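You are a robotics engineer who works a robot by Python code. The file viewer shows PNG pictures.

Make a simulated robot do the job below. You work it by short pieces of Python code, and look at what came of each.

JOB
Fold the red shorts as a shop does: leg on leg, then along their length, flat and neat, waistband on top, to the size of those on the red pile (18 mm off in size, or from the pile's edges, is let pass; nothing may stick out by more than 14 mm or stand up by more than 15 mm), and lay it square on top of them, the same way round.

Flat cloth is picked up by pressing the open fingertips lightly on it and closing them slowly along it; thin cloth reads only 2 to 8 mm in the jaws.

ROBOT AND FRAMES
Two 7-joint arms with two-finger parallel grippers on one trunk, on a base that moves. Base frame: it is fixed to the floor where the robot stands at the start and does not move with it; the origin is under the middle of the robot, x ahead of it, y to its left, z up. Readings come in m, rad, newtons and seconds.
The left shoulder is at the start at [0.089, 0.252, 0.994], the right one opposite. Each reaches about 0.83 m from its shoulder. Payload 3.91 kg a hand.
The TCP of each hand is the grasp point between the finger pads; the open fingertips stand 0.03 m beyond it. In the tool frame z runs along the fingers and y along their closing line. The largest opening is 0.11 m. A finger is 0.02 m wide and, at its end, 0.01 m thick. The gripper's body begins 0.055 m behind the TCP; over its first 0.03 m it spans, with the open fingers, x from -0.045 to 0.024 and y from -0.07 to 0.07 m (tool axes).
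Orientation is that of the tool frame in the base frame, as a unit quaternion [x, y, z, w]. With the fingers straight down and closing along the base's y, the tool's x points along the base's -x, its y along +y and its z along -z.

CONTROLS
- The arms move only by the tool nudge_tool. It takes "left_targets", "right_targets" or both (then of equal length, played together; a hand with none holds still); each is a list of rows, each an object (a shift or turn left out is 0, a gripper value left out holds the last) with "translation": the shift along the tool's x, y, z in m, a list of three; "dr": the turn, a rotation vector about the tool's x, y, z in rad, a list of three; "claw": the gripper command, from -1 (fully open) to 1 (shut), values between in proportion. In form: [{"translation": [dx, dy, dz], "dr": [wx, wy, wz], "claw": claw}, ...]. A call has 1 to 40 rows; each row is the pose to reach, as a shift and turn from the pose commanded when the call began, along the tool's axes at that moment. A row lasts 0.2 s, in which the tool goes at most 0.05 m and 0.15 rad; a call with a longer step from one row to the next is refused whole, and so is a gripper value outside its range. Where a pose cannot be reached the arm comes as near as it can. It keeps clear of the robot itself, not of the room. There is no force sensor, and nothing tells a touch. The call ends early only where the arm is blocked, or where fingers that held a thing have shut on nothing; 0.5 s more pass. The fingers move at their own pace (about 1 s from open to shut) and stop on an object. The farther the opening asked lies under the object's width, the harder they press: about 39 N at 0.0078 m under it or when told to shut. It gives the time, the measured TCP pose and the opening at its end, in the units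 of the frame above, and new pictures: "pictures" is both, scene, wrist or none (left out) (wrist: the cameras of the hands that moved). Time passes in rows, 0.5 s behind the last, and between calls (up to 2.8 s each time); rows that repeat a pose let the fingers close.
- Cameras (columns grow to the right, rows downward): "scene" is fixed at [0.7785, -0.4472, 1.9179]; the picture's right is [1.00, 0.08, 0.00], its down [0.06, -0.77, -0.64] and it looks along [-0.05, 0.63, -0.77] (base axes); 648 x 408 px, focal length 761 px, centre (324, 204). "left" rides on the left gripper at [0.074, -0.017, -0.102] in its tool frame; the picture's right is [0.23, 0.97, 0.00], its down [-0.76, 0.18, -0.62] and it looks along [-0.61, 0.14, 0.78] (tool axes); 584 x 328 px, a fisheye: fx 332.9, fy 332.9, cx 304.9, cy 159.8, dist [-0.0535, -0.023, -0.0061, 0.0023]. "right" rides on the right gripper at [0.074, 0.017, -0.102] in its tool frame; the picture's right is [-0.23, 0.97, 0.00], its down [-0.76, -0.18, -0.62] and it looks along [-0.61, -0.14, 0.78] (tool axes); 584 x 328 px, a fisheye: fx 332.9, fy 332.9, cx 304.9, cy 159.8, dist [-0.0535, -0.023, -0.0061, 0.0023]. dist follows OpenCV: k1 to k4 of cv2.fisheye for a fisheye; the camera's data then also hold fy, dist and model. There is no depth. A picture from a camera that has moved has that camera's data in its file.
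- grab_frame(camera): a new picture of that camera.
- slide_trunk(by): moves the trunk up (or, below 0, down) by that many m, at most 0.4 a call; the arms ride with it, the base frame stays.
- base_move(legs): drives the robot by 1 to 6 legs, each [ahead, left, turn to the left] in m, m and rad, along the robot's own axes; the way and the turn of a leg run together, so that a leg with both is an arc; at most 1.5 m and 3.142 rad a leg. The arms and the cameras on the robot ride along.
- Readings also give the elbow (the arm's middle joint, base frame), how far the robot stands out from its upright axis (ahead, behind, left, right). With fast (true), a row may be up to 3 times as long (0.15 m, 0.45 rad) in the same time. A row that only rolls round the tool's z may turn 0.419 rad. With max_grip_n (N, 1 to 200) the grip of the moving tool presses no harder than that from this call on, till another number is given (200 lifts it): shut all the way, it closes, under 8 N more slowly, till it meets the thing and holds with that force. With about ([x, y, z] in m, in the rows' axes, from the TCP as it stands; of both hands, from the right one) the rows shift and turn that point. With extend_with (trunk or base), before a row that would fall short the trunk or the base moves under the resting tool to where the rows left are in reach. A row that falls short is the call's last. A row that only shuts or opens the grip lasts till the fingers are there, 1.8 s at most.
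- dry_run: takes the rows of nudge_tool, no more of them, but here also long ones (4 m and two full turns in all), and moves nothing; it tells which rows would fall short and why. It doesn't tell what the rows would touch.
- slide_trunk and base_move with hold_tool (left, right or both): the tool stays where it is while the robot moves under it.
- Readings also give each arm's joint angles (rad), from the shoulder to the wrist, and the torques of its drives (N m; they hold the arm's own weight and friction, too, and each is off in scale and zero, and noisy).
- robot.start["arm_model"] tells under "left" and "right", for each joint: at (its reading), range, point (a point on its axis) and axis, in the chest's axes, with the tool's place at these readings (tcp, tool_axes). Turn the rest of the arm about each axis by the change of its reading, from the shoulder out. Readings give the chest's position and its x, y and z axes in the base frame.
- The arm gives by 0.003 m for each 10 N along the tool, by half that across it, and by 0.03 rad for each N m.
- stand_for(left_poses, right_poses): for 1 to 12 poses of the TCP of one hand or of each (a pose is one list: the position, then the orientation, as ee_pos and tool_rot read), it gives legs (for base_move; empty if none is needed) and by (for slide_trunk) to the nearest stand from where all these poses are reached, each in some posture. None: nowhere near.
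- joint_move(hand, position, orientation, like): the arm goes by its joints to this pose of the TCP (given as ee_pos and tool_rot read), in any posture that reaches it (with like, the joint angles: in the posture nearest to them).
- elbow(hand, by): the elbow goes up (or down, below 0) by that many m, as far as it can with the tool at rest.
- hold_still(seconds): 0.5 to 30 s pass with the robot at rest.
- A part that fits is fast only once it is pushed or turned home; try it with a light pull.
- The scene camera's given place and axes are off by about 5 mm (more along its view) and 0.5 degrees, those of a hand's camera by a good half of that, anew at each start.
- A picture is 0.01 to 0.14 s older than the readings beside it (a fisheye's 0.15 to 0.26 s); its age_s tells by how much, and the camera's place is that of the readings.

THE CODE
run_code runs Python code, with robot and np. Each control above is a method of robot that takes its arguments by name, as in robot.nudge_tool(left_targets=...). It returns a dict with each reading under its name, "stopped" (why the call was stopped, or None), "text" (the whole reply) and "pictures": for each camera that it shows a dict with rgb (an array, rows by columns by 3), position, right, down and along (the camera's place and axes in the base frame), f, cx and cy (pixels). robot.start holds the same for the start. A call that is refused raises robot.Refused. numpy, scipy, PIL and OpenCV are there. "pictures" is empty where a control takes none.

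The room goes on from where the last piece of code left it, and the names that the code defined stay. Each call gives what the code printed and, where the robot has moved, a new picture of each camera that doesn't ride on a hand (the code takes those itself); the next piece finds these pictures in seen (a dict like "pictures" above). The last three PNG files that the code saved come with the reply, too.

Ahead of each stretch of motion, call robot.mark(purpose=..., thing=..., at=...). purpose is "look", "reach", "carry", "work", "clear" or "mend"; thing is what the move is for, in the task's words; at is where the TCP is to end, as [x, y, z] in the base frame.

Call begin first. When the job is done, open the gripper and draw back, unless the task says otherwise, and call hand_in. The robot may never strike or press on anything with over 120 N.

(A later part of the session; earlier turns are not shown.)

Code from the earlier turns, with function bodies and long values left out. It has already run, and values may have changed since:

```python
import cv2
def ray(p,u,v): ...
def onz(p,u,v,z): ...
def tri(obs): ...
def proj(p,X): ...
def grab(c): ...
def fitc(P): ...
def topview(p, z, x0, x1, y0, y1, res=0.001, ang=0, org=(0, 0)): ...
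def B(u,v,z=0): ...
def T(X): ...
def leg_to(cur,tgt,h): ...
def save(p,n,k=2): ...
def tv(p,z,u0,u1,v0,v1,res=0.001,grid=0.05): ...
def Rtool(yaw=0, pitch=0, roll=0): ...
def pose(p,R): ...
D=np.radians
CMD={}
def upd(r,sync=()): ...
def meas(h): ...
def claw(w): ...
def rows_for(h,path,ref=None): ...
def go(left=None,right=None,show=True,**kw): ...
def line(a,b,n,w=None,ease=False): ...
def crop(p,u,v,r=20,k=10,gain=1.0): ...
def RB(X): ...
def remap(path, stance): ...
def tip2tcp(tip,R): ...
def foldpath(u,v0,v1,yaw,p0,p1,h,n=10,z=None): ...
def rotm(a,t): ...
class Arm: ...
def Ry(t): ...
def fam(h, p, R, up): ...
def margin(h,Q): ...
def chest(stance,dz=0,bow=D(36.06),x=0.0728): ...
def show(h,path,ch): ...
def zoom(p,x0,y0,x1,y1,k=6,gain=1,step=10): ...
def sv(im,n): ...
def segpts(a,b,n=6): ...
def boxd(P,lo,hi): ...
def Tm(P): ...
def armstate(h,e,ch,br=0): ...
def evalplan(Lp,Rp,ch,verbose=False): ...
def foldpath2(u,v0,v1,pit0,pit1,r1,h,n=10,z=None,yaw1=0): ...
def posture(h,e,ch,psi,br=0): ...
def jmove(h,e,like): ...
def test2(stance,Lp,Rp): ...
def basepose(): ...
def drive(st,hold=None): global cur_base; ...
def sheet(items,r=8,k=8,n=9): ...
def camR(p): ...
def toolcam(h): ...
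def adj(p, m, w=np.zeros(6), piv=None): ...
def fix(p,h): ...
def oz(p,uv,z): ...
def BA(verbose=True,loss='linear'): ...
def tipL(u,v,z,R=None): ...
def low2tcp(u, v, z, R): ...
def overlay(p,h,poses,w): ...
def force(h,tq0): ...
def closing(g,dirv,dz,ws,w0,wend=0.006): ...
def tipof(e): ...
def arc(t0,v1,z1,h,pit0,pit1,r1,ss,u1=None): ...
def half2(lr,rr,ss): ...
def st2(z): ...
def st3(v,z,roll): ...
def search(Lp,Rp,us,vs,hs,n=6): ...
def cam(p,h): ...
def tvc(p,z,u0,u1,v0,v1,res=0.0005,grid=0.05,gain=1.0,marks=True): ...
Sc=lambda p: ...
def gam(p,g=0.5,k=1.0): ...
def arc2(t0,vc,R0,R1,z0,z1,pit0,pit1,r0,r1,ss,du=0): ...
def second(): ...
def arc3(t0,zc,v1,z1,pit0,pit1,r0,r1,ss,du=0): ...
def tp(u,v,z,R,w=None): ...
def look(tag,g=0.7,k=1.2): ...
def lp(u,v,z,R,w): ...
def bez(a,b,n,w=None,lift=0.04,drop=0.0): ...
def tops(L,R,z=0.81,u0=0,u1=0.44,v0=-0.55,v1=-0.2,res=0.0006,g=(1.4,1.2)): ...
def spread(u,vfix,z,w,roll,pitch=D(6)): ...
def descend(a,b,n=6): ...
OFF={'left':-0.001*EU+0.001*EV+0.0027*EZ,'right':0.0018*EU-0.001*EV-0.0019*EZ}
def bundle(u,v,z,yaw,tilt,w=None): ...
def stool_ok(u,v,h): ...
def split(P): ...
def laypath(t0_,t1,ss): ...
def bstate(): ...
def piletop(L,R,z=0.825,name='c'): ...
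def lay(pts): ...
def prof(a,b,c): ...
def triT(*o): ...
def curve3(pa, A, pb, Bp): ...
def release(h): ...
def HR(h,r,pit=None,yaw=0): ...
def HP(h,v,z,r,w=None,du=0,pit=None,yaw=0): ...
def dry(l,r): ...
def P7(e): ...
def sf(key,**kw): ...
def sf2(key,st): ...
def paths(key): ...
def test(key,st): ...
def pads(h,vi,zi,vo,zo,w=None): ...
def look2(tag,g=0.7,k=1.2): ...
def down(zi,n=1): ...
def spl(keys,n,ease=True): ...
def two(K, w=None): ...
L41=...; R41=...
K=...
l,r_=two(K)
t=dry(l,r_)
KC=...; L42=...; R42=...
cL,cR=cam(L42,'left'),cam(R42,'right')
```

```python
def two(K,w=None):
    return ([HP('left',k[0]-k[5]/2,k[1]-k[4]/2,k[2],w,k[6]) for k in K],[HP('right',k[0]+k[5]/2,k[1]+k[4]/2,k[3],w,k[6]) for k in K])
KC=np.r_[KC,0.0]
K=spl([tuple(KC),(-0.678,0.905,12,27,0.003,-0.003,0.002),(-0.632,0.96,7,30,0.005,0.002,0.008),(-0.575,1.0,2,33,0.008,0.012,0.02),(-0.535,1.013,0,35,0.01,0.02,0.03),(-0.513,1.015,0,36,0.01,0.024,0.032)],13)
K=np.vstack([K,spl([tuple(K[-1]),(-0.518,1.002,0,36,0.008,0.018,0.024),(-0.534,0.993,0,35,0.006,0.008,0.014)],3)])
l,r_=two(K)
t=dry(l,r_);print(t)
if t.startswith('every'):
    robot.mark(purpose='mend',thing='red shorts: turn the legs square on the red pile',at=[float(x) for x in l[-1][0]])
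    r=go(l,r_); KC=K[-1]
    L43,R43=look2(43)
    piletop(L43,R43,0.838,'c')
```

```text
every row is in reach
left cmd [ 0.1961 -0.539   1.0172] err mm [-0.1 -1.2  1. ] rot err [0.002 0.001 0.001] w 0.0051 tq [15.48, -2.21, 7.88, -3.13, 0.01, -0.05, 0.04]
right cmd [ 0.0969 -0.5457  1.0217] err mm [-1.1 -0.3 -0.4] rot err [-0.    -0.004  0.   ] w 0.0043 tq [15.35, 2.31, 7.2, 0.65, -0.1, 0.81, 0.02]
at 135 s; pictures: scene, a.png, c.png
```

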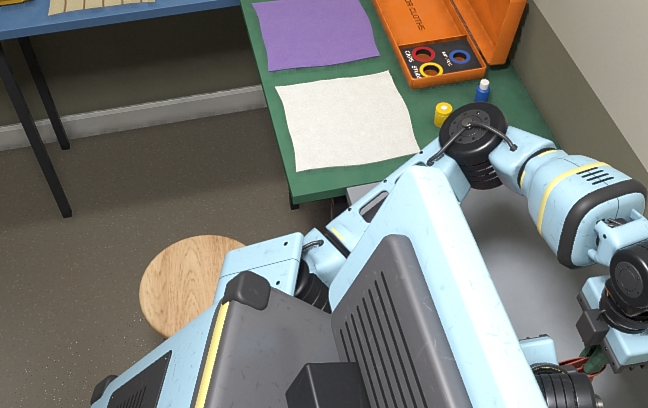

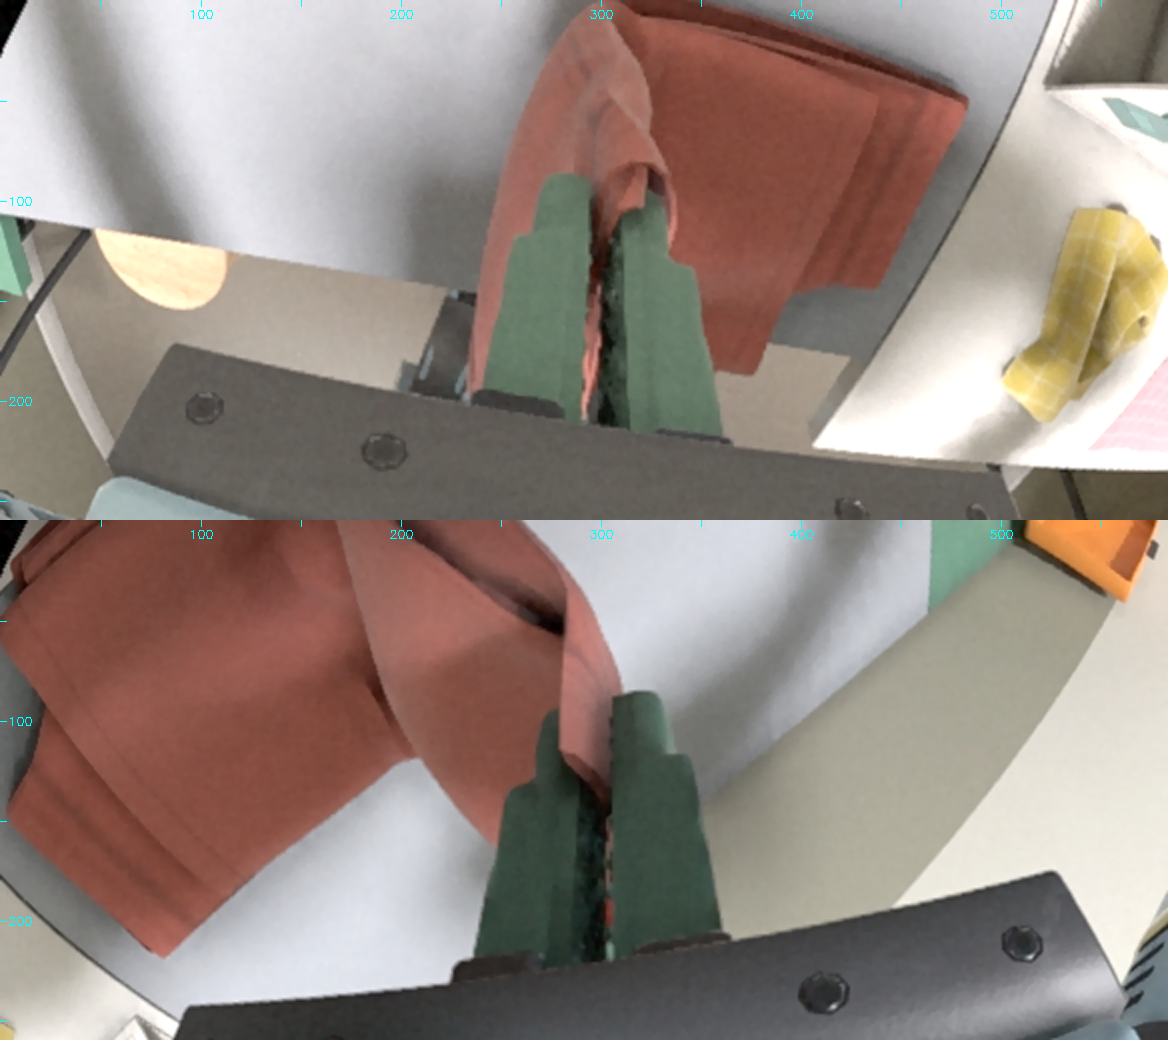

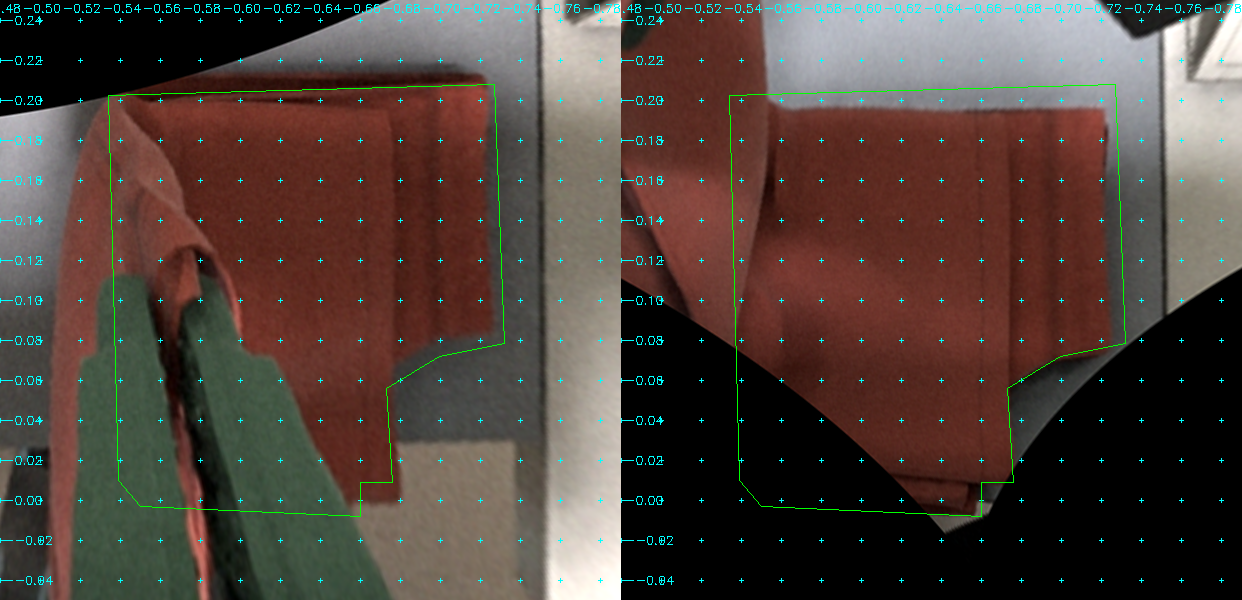

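```python
K=spl([tuple(KC),(-0.582,0.988,2,33,0.005,0.004,0.009),(-0.637,0.958,7,30,0.004,0.0,0.005),(-0.679,0.908,12,27,0.003,-0.003,0.003),(-0.695,0.866,15,25,0.003,-0.005,0.002),(-0.695,0.849,15,25,0.003,-0.005,0.002)],14)
l,r_=two(K)
t=dry(l,r_);print(t)
if t.startswith('every'):
    robot.mark(purpose='mend',thing='red shorts: fold the waistband over onto the legs',at=[float(x) for x in l[-1][0]])
    r=go(l,r_); KC=K[-1]
    L44,R44=look2(44)
    piletop(L44,R44,0.845,'c')
```

```text
every row is in reach
left cmd [ 0.1841 -0.7012  0.8737] err mm [-0.5 -0.4  0.5] rot err [-0.001 -0.002  0.   ] w 0.0051 tq [18.69, 1.91, 7.06, -2.46, -0.27, -0.29, 0.11]
right cmd [ 0.0849 -0.7088  0.8788] err mm [-0.2 -0.6  0. ] rot err [0.003 0.001 0.001] w 0.0043 tq [15.73, 0.84, 6.84, 3.13, -0.08, 0.58, -0.13]
at 138 s; pictures: scene, a.png, c.png
```

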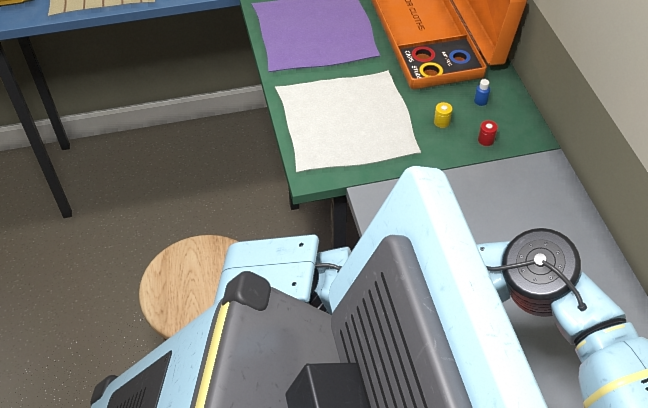

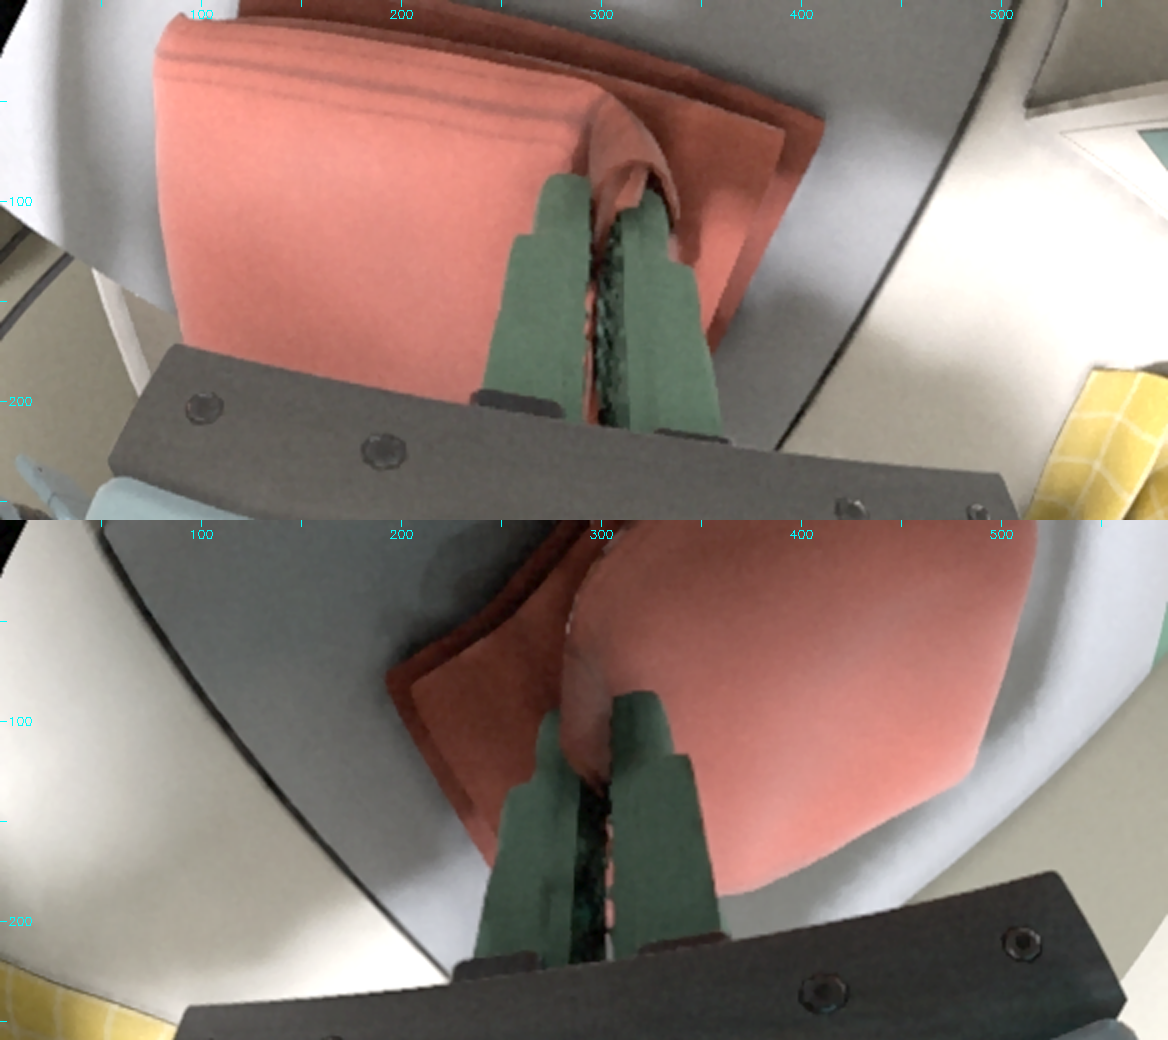

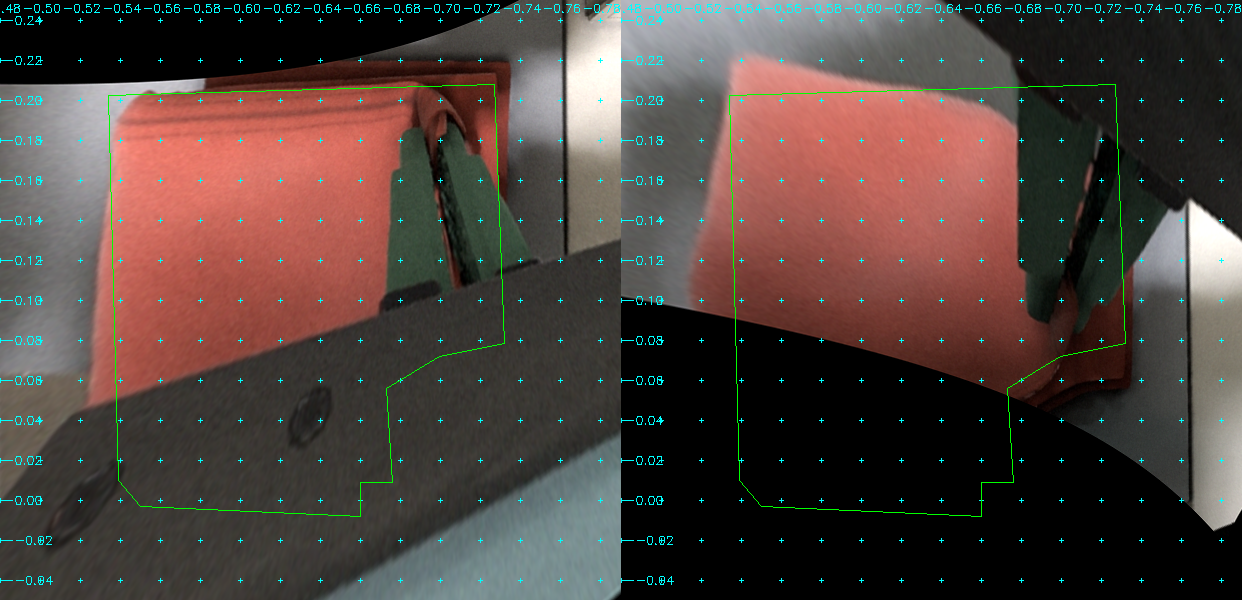

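```python
def inner(h,vi,zi,r,w,du=0.002):
    return HP(h,vi-w/2*np.cos(D(r)),zi-w/2*np.sin(D(r)),r,w,du)
P={}
for h,(vi,z0,r0,r1) in {'left':(-0.690,0.848,15,14),'right':(-0.6955,0.8515,25,15)}.items():
    seq=[inner(h,vi,z0,r0+(r1-r0)*s,w) for s,w in zip((0.2,0.45,0.7,0.9,1,1),(0.014,0.024,0.035,0.046,0.057,0.066))]
    seq+=[inner(h,vi,z0+dz,r1,0.07) for dz in (0.004,0.016,0.03)]
    P[h]=seq
t=dry(P['left'],P['right']);print(t)
if t.startswith('every'):
    robot.mark(purpose='clear',thing='red shorts: let go of the waistband',at=[float(x) for x in P['left'][-1][0]])
    r=go(P['left'],P['right'])
    L45,R45=look2(45)
    piletop(L45,R45,0.845,'c')
```

```text
every row is in reach
left cmd [ 0.1841 -0.7322  0.8959] err mm [-0.2 -0.7 -0.4] rot err [ 0.002 -0.001  0.005] w 0.0702 tq [19.6, 1.23, 7.21, -2.77, -0.03, -0.33, 0.0]
right cmd [ 0.0849 -0.7358  0.9025] err mm [-0.7 -0.7  0.3] rot err [-0.004 -0.001  0.003] w 0.0697 tq [15.21, 0.7, 6.76, 1.26, -0.21, 0.43, -0.01]
at 141 s; pictures: scene, a.png, c.png
```

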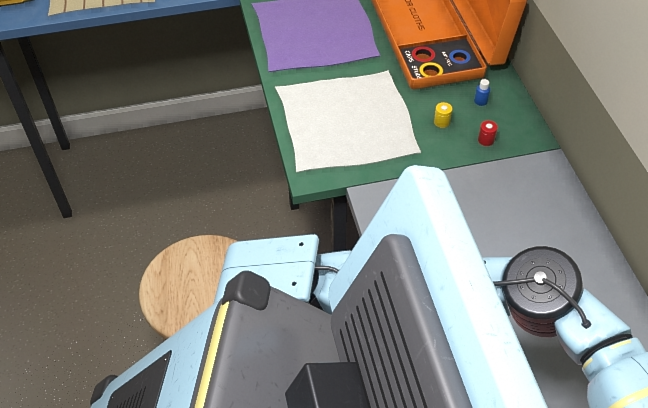

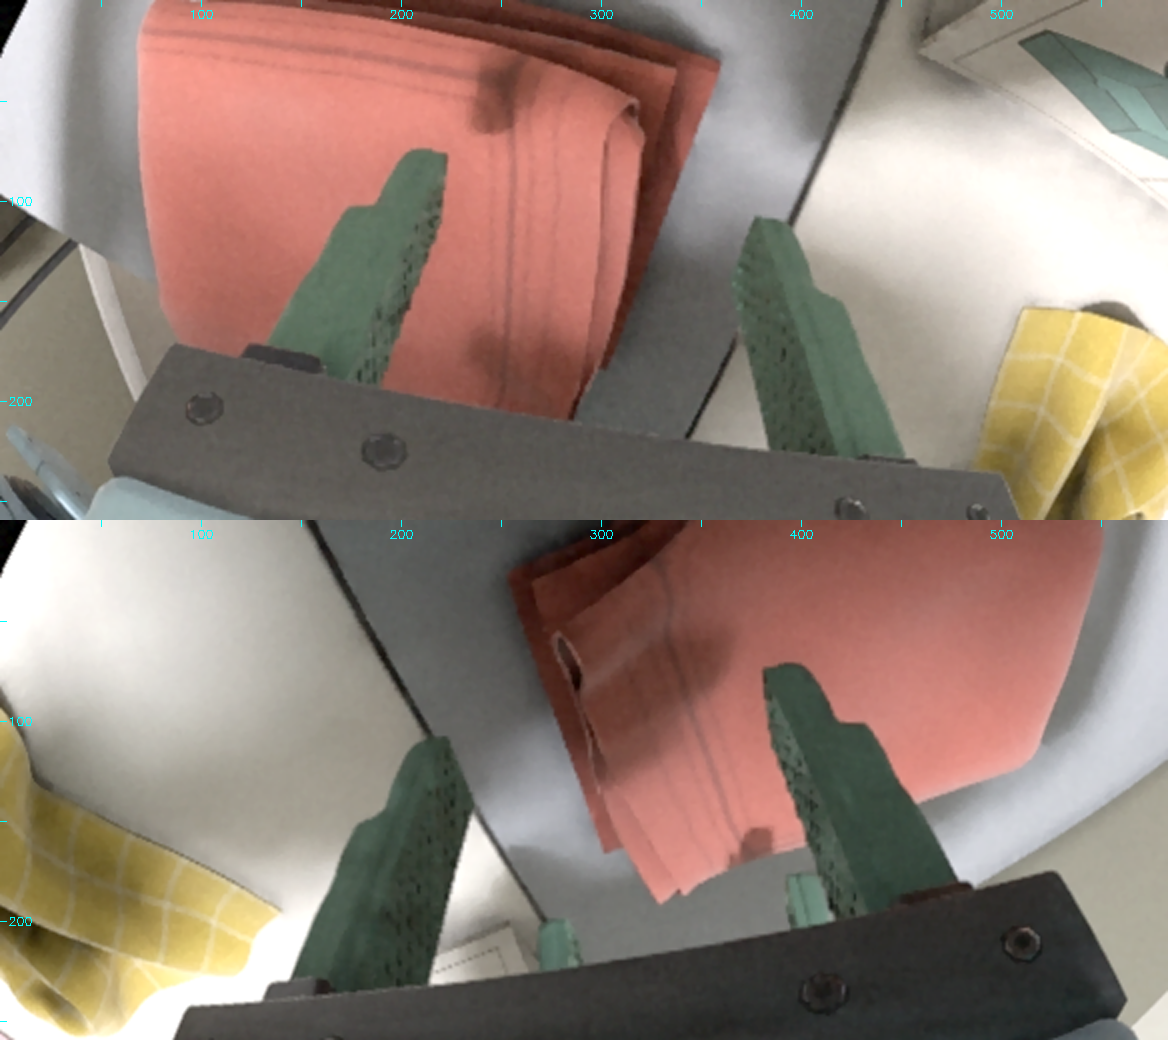

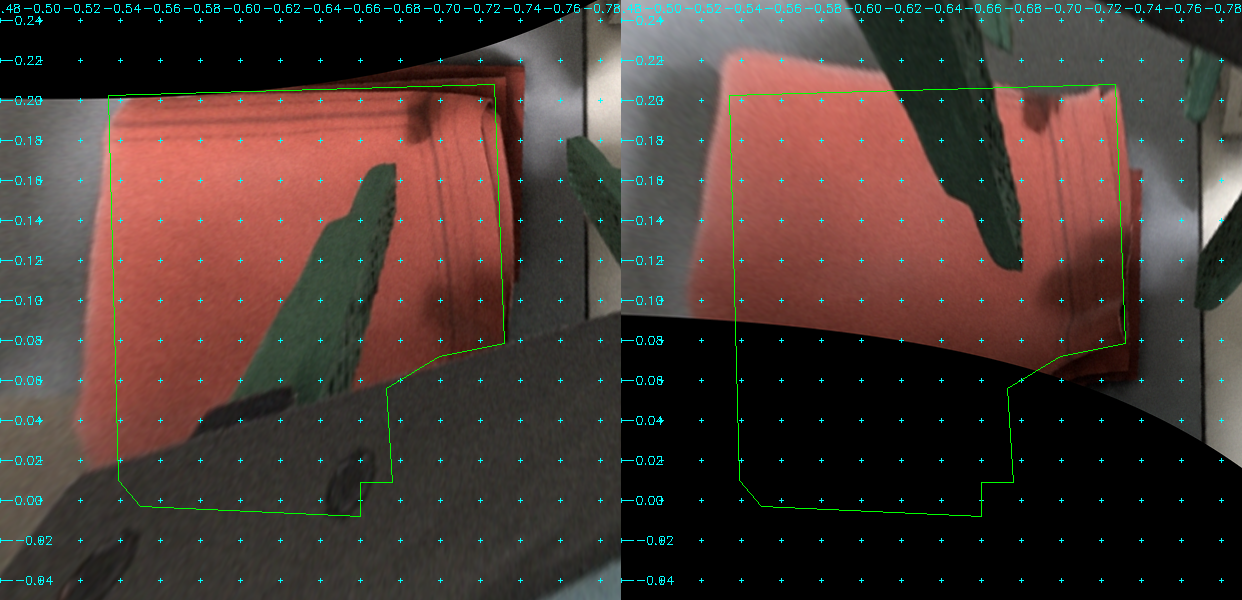

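```python
cL,cR=cam(L45,'left'),cam(R45,'right')
print(T(np.array(cL['position'])),T(np.array(cR['position'])))
print('outer loop corner',triT((cL,316,51),(cR,341,186)),'inner',triT((cL,320,66),(cR,330,191)))
print('fold far',triT((cL,69,18),(cR,516,119)))
print('outer corner ray',[oz(cR,(278,57),z)[:2].round(3).tolist() for z in (0.84,0.85,0.86,0.87)])
sv(zoom(gam(R45,0.6,1.15),245,0,365,150,7,1,10),'a')
sv(zoom(gam(L45,0.75,1.1),240,10,370,215,5,1,10),'b')
```

```text
[ 0.2633 -0.7431  0.9964] [-0.0047 -0.7411  0.9782]
outer loop corner (array([ 0.2005, -0.722 ,  0.8476]), array([0.0029, 0.0029])) inner (array([ 0.1954, -0.7287,  0.8515]), array([0.0005, 0.0005]))
fold far (array([ 0.1942, -0.5585,  0.8625]), array([0.0004, 0.0004]))
outer corner ray [[0.084, -0.731], [0.078, -0.732], [0.071, -0.733], [0.065, -0.734]]
at 141 s; pictures: a.png, b.png
```

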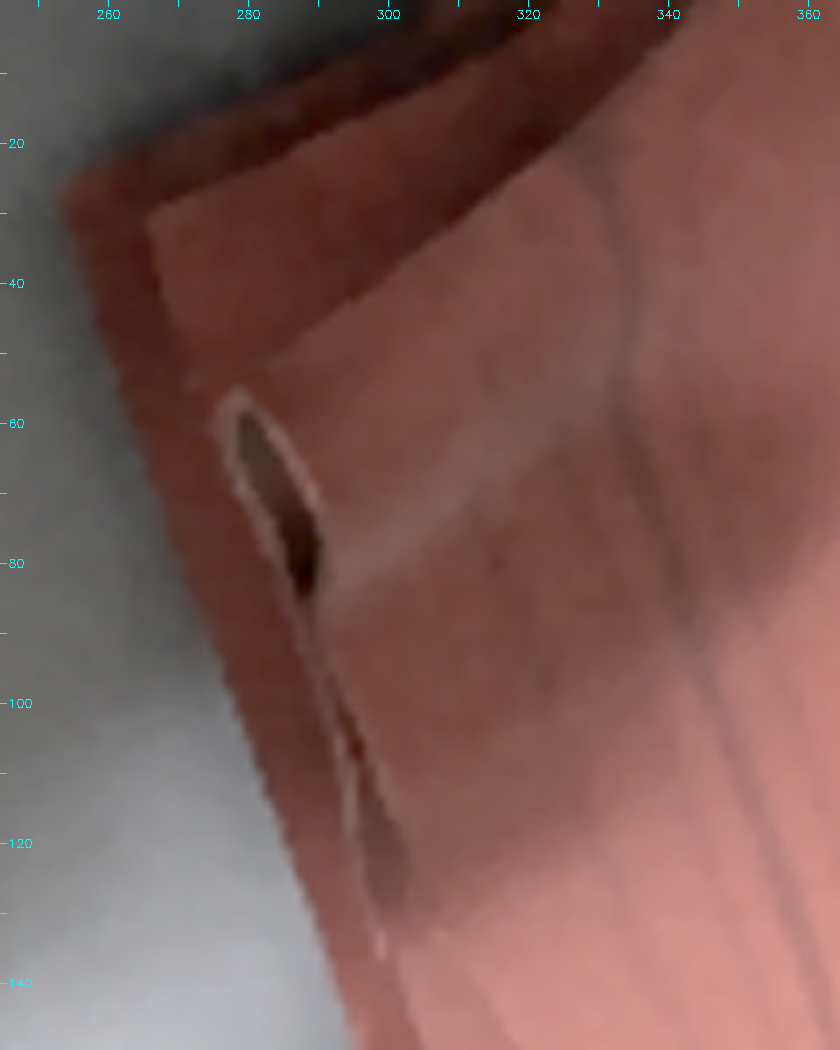

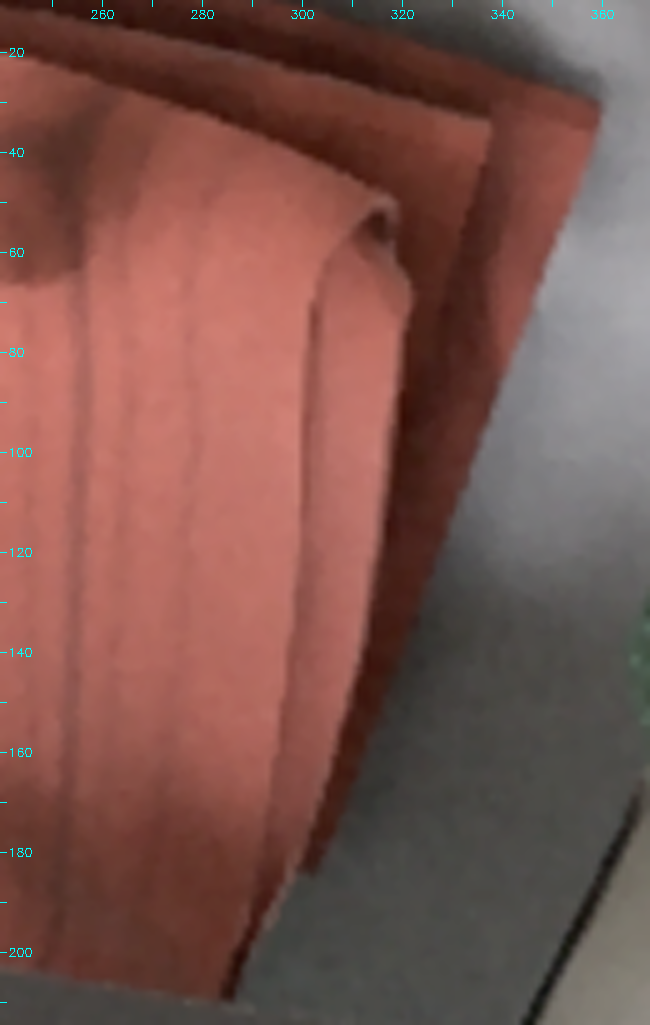

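```python
gl=tp(0.205,-0.60,0.965,Rtool(D(-175),0,D(6)),0.11)
gr=tp(0.04,-0.80,0.872,Rtool(D(55),D(30),0),0.11)
pl=bez(CMD['left'],gl,10,0.11,lift=0.05); pr=bez(CMD['right'],gr,10,0.11,lift=0.04,drop=0.02)
t=dry(pl,pr);print(t)
for e in pr: print([T(e[0]+e[1]@np.array([0,s*0.06,0.03])).round(3).tolist() for s in (1,-1)],T(e[0]+e[1]@np.array([0.074,0.017,-0.102])).round(3))
```

```text
every row is in reach
[[0.091, -0.672, 0.9], [0.091, -0.788, 0.869]] [-0.013 -0.743  0.995]
[[0.083, -0.678, 0.906], [0.09, -0.794, 0.876]] [-0.019 -0.753  1.   ]
[[0.071, -0.687, 0.909], [0.092, -0.802, 0.881]] [-0.027 -0.771  0.999]
[[0.057, -0.698, 0.909], [0.091, -0.81, 0.884]] [-0.035 -0.791  0.996]
[[0.043, -0.711, 0.907], [0.09, -0.819, 0.884]] [-0.042 -0.813  0.991]
[[0.029, -0.724, 0.902], [0.088, -0.827, 0.883]] [-0.048 -0.834  0.984]
[[0.016, -0.737, 0.896], [0.087, -0.833, 0.881]] [-0.053 -0.854  0.976]
[[0.005, -0.749, 0.889], [0.086, -0.837, 0.878]] [-0.054 -0.872  0.967]
[[-0.004, -0.759, 0.88], [0.087, -0.838, 0.875]] [-0.053 -0.886  0.958]
[[-0.009, -0.766, 0.872], [0.089, -0.834, 0.872]] [-0.049 -0.897  0.949]
at 141 s; pictures: scene
```

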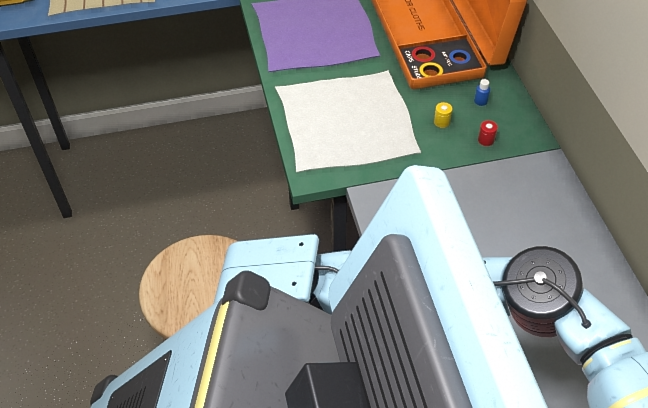

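```python
robot.mark(purpose='look',thing='red shorts: check that they lie flat on the red pile',at=[float(x) for x in gr[0]])
r=go(pl,pr)
L46,R46=look2(46)
sv(zoom(gam(R46,0.6,1.15),200,0,584,200,3,1,20),'b')
piletop(L46,R46,0.85,'c')
```

```text
left cmd [ 0.2047 -0.5969  0.9948] err mm [-0.3 -0.4  0.1] rot err [ 0.001 -0.004 -0.002] w 0.1099 tq [17.17, -1.62, 8.38, -2.74, -0.02, 0.01, 0.09]
right cmd [ 0.0314 -0.8123  0.898 ] err mm [ 0.1 -1.   0.1] rot err [-0.002 -0.004  0.001] w 0.1096 tq [13.13, 0.95, 6.06, 2.15, -0.19, 0.54, -0.02]
at 143 s; pictures: scene, a.png, b.png, c.png
```

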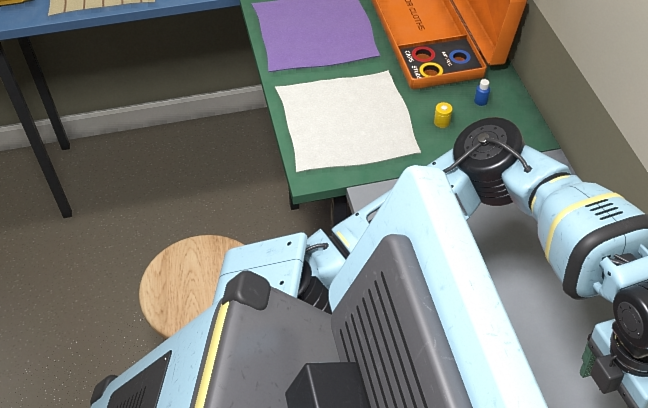

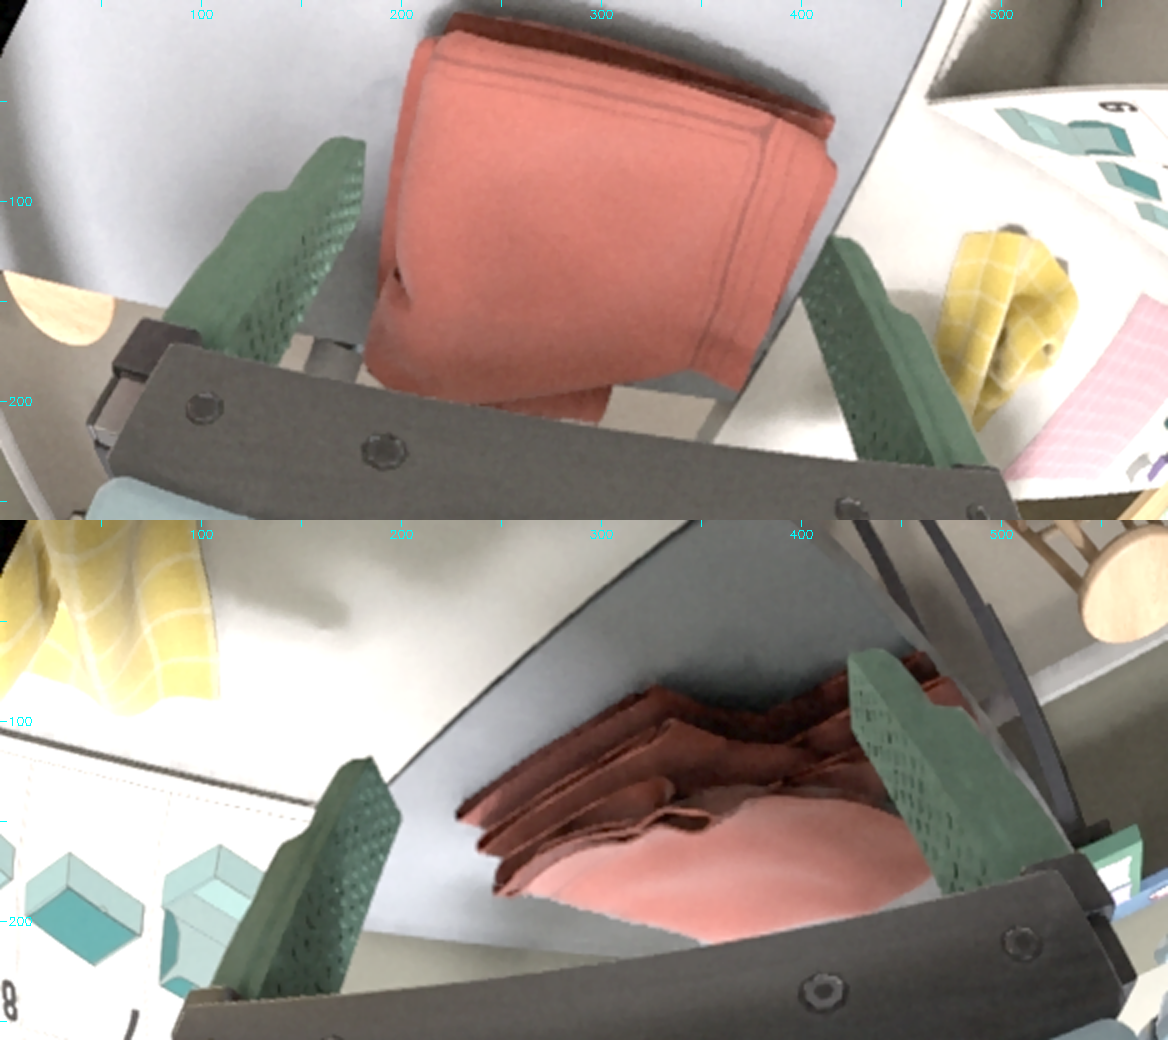

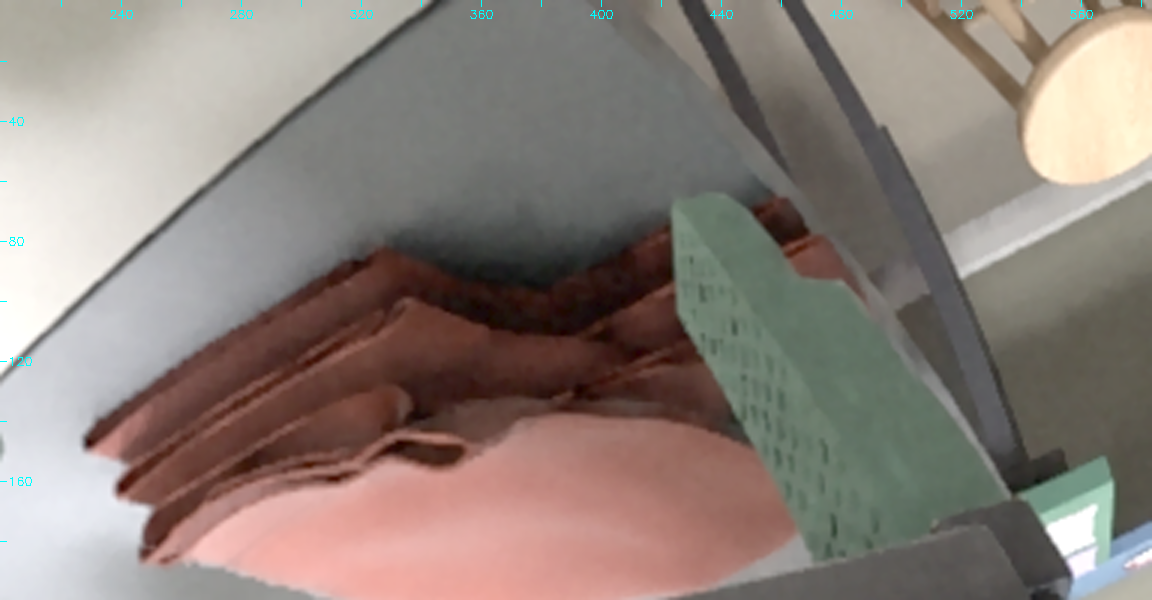

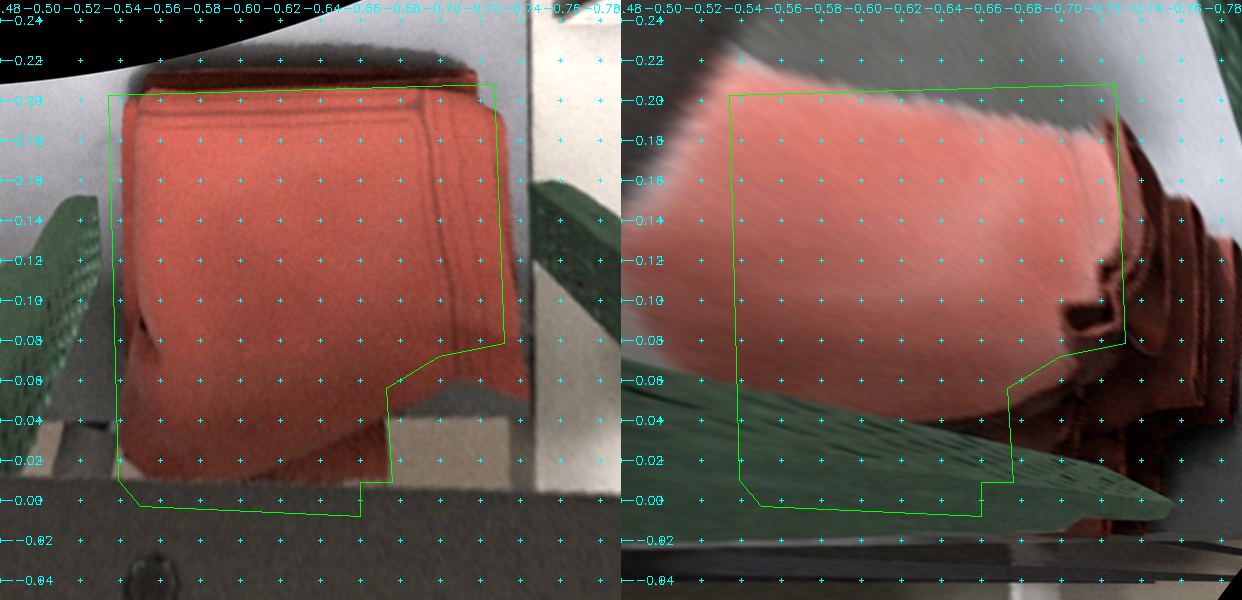

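```python
def zoomr(p,x0,y0,x1,y1,k,step=10):
    im=cv2.resize(p['rgb'][y0:y1,x0:x1],None,fx=k,fy=k,interpolation=cv2.INTER_CUBIC)[::-1,::-1].copy();H,W=im.shape[:2]
    for x in range((x0//step+1)*step,x1,step):
        X=W-1-int((x-x0+0.5)*k);cv2.line(im,(X,0),(X,6),(0,255,255),1)
        if x%(2*step)==0: cv2.putText(im,str(x),(X-12,18),0,0.4,(0,255,255),1)
    for y in range((y0//step+1)*step,y1,step):
        Y=H-1-int((y-y0+0.5)*k);cv2.line(im,(0,Y),(6,Y),(0,255,255),1)
        if y%(2*step)==0: cv2.putText(im,str(y),(8,Y+4),0,0.4,(0,255,255),1)
    return im
sv(zoomr(gam(R46,0.55,1.1),220,60,490,225,5),'a')
sv(zoomr(gam(R46,0.5,1.2),235,110,375,200,9),'b')
sv(zoom(gam(L46,0.8,1.05),170,0,300,215,5,1,10),'c')
```

```text
at 143 s; pictures: a.png, b.png, c.png
```

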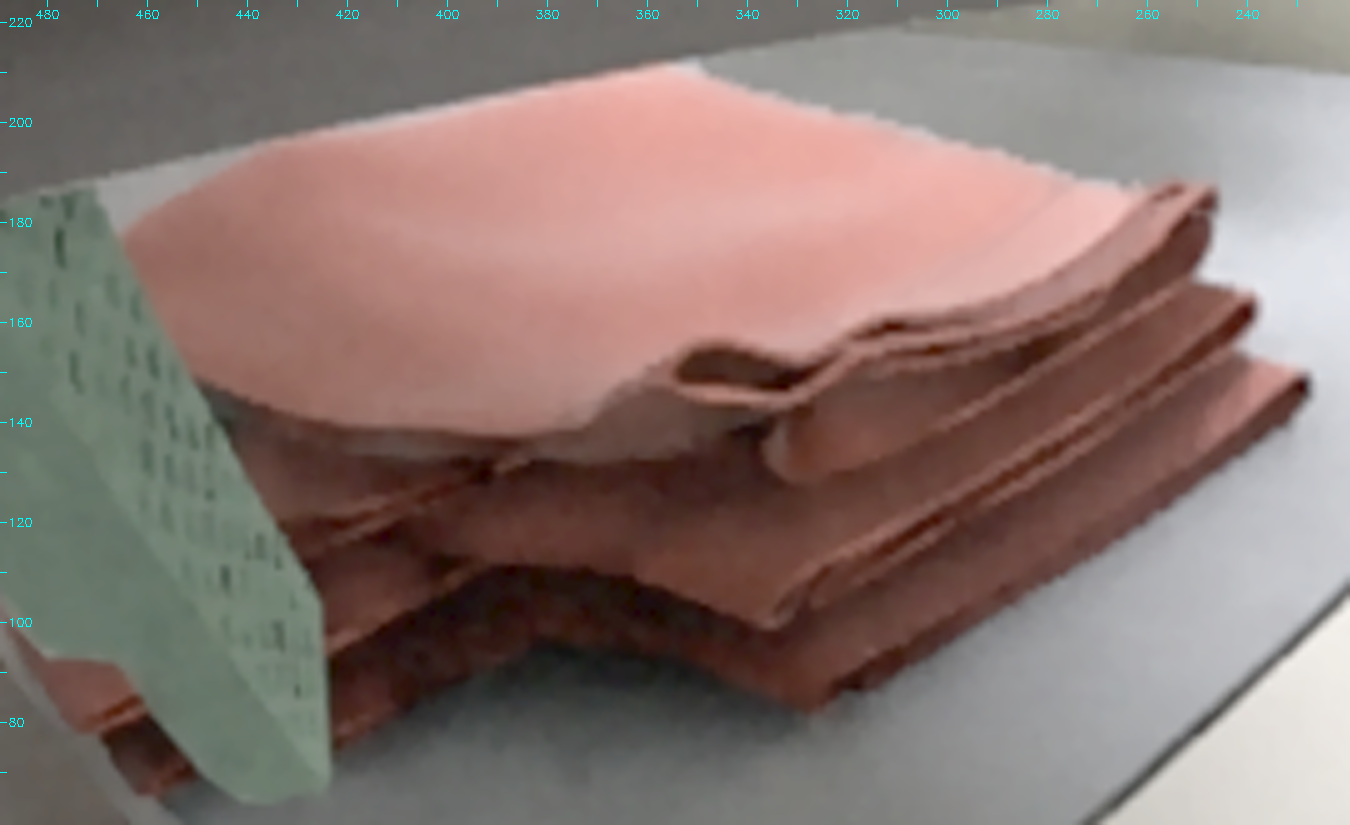

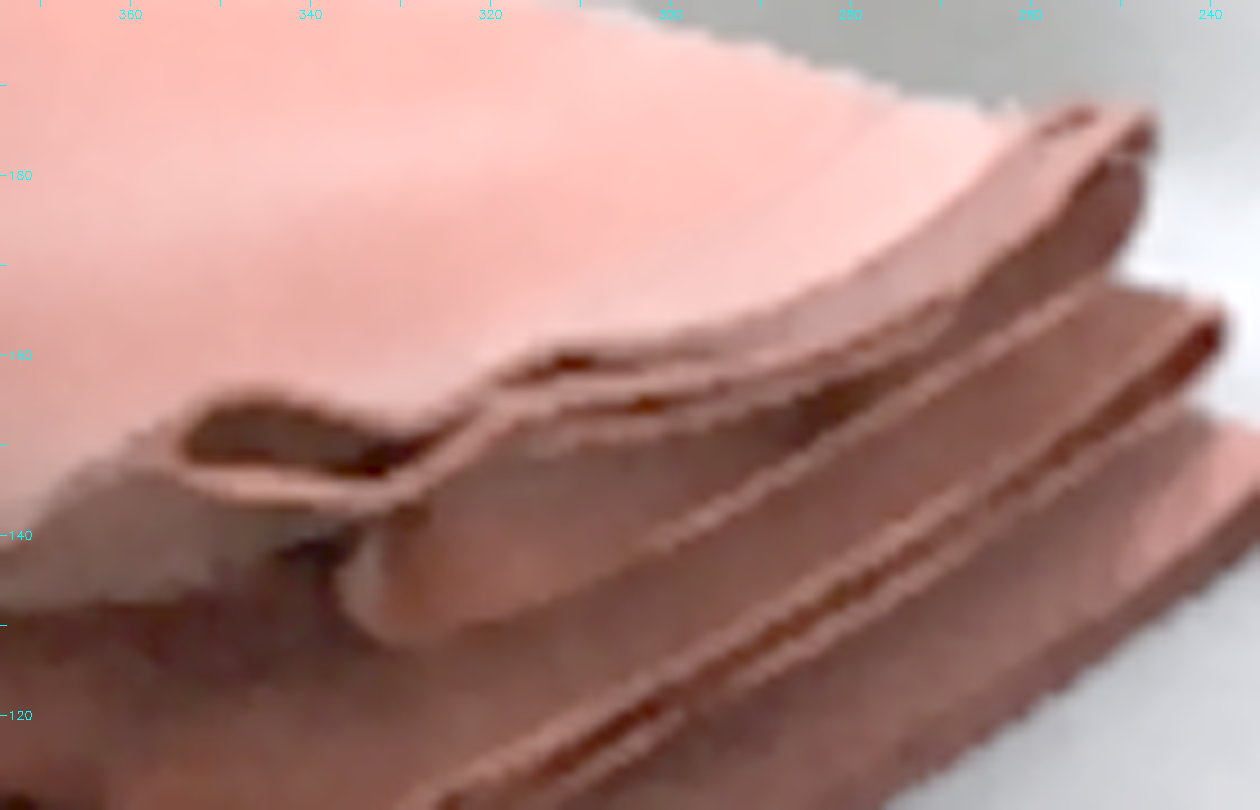

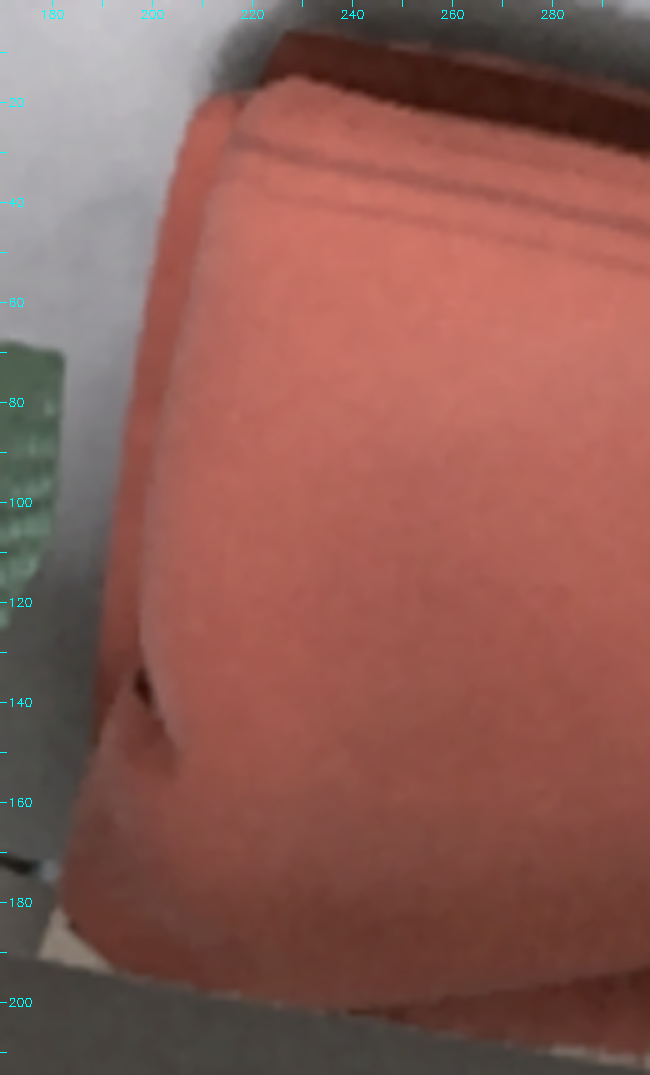

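```python
cL6,cR6=cam(L46,'left'),cam(R46,'right')
def onv(c,q,v):
    a,b=oz(c,q,0.80),oz(c,q,0.90); s=(v-a[1])/(b[1]-a[1]); return (a+s*(b-a)).round(4)
def onu(c,q,u):
    a,b=oz(c,q,0.80),oz(c,q,0.90); s=(u-a[0])/(b[0]-a[0]); return (a+s*(b-a)).round(4)
print('outer corner',triT((cL6,368,194),(cR6,354,149),(cR,278,57)))
print('inner far',triT((cL6,417,82),(cR6,247,186)))
for q in [(355,211),(380,207),(410,201),(435,196),(450,188),(464,178)]: print('fold sil',q,onv(cR6,q,-0.57),onv(cR6,q,-0.58))
for q in [(347,209),(320,201),(290,193),(265,186)]: print('far sil',q,onu(cR6,q,0.19))
for q in [(345,156),(328,152),(313,161),(290,165),(270,178)]: print('waist top',q,onv(cR6,q,-0.728))
for q in [(329,128),(300,139),(252,169)]: print('ply4',q,oz(cR6,q,0.832))
print('pile upper corner',oz(cR6,(334,99),0.822),oz(cR6,(239,163),0.826))
for q in [(370,139),(400,138),(430,142),(450,149)]: print('side edge',q,[oz(cR6,q,z)[:2].round(3).tolist() for z in (0.845,0.855,0.865)])
for q in [(345,185),(300,194),(260,200),(225,199),(195,194),(182,181)]: print('L side edge',q,[oz(cL6,q,z)[:2].round(3).tolist() for z in (0.845,0.855,0.865)])
```

```text
outer corner (array([ 0.0669, -0.7328,  0.8645]), array([0.0022, 0.0016, 0.0014]))
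inner far (array([ 0.1928, -0.7287,  0.8485]), array([0.0006, 0.0006]))
fold sil (355, 211) [ 0.1945 -0.57    0.8586] [ 0.1872 -0.58    0.8612]
fold sil (380, 207) [ 0.1578 -0.57    0.8637] [ 0.1516 -0.58    0.8661]
fold sil (410, 201) [ 0.1177 -0.57    0.8683] [ 0.1128 -0.58    0.8706]
fold sil (435, 196) [ 0.0869 -0.57    0.8722] [ 0.0829 -0.58    0.8744]
fold sil (450, 188) [ 0.0679 -0.57    0.8696] [ 0.0645 -0.58    0.8719]
fold sil (464, 178) [ 0.0499 -0.57    0.8649] [ 0.047  -0.58    0.8673]
far sil (347, 209) [ 0.19   -0.5912  0.8588]
far sil (320, 201) [ 0.19   -0.6361  0.8533]
far sil (290, 193) [ 0.19   -0.6785  0.8493]
far sil (265, 186) [ 0.19   -0.7093  0.8463]
waist top (345, 156) [ 0.0795 -0.728   0.8622]
waist top (328, 152) [ 0.0934 -0.728   0.8538]
waist top (313, 161) [ 0.1086 -0.728   0.8549]
waist top (290, 165) [ 0.1332 -0.728   0.8492]
waist top (270, 178) [ 0.1589 -0.728   0.8515]
ply4 (329, 128) [ 0.095  -0.7206  0.832 ]
ply4 (300, 139) [ 0.12  -0.727  0.832]
ply4 (252, 169) [ 0.1894 -0.7237  0.832 ]
pile upper corner [ 0.0752 -0.7346  0.822 ] [ 0.1949 -0.7342  0.826 ]
side edge (370, 139) [[0.074, -0.701], [0.062, -0.72], [0.05, -0.74]]
side edge (400, 138) [[0.06, -0.681], [0.049, -0.702], [0.039, -0.724]]
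side edge (430, 142) [[0.048, -0.648], [0.039, -0.673], [0.03, -0.698]]
side edge (450, 149) [[0.044, -0.613], [0.035, -0.641], [0.026, -0.67]]
L side edge (345, 185) [[0.055, -0.713], [0.064, -0.707], [0.073, -0.701]]
L side edge (300, 194) [[0.032, -0.668], [0.042, -0.664], [0.051, -0.66]]
L side edge (260, 200) [[0.014, -0.628], [0.024, -0.625], [0.034, -0.623]]
L side edge (225, 199) [[0.006, -0.589], [0.017, -0.588], [0.028, -0.588]]
L side edge (195, 194) [[0.006, -0.555], [0.017, -0.556], [0.027, -0.556]]
L side edge (182, 181) [[0.023, -0.54], [0.033, -0.541], [0.042, -0.542]]
at 143 s; pictures: none, as the robot has not moved
```

```python
def LP(u,v,z,w,yaw=-178,pit=0,roll=0):
    R=Rtool(D(yaw),D(pit),D(roll)); return (B(u,v,z)-0.03*R[:,2]-OFF['left'],R,w)
a=LP(0.098,-0.561,0.885,0.004)
pl=bez(CMD['left'],a,6,0.004,lift=0.0,drop=0.035)+[LP(0.098,-0.561,z,0.004) for z in (0.868,0.854,0.845,0.840)]
t=dry(pl,None);print(t)
if t.startswith('every'):
    robot.mark(purpose='work',thing='red shorts: press the fold flat',at=[float(x) for x in pl[-1][0]])
    r=go(pl,None)
    L47,R47=look2(47)
    sv(zoomr(gam(R47,0.55,1.1),220,60,490,225,5),'b')
```

```text
every row is in reach
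left cmd [ 0.099  -0.562   0.8673] err mm [ 0.8 -0.6  3.2] rot err [ 0.003 -0.004 -0.004] w 0.0038 tq [10.94, -2.12, 5.08, -0.64, 0.22, 0.15, 0.03]
at 146 s; pictures: scene, a.png, b.png
```

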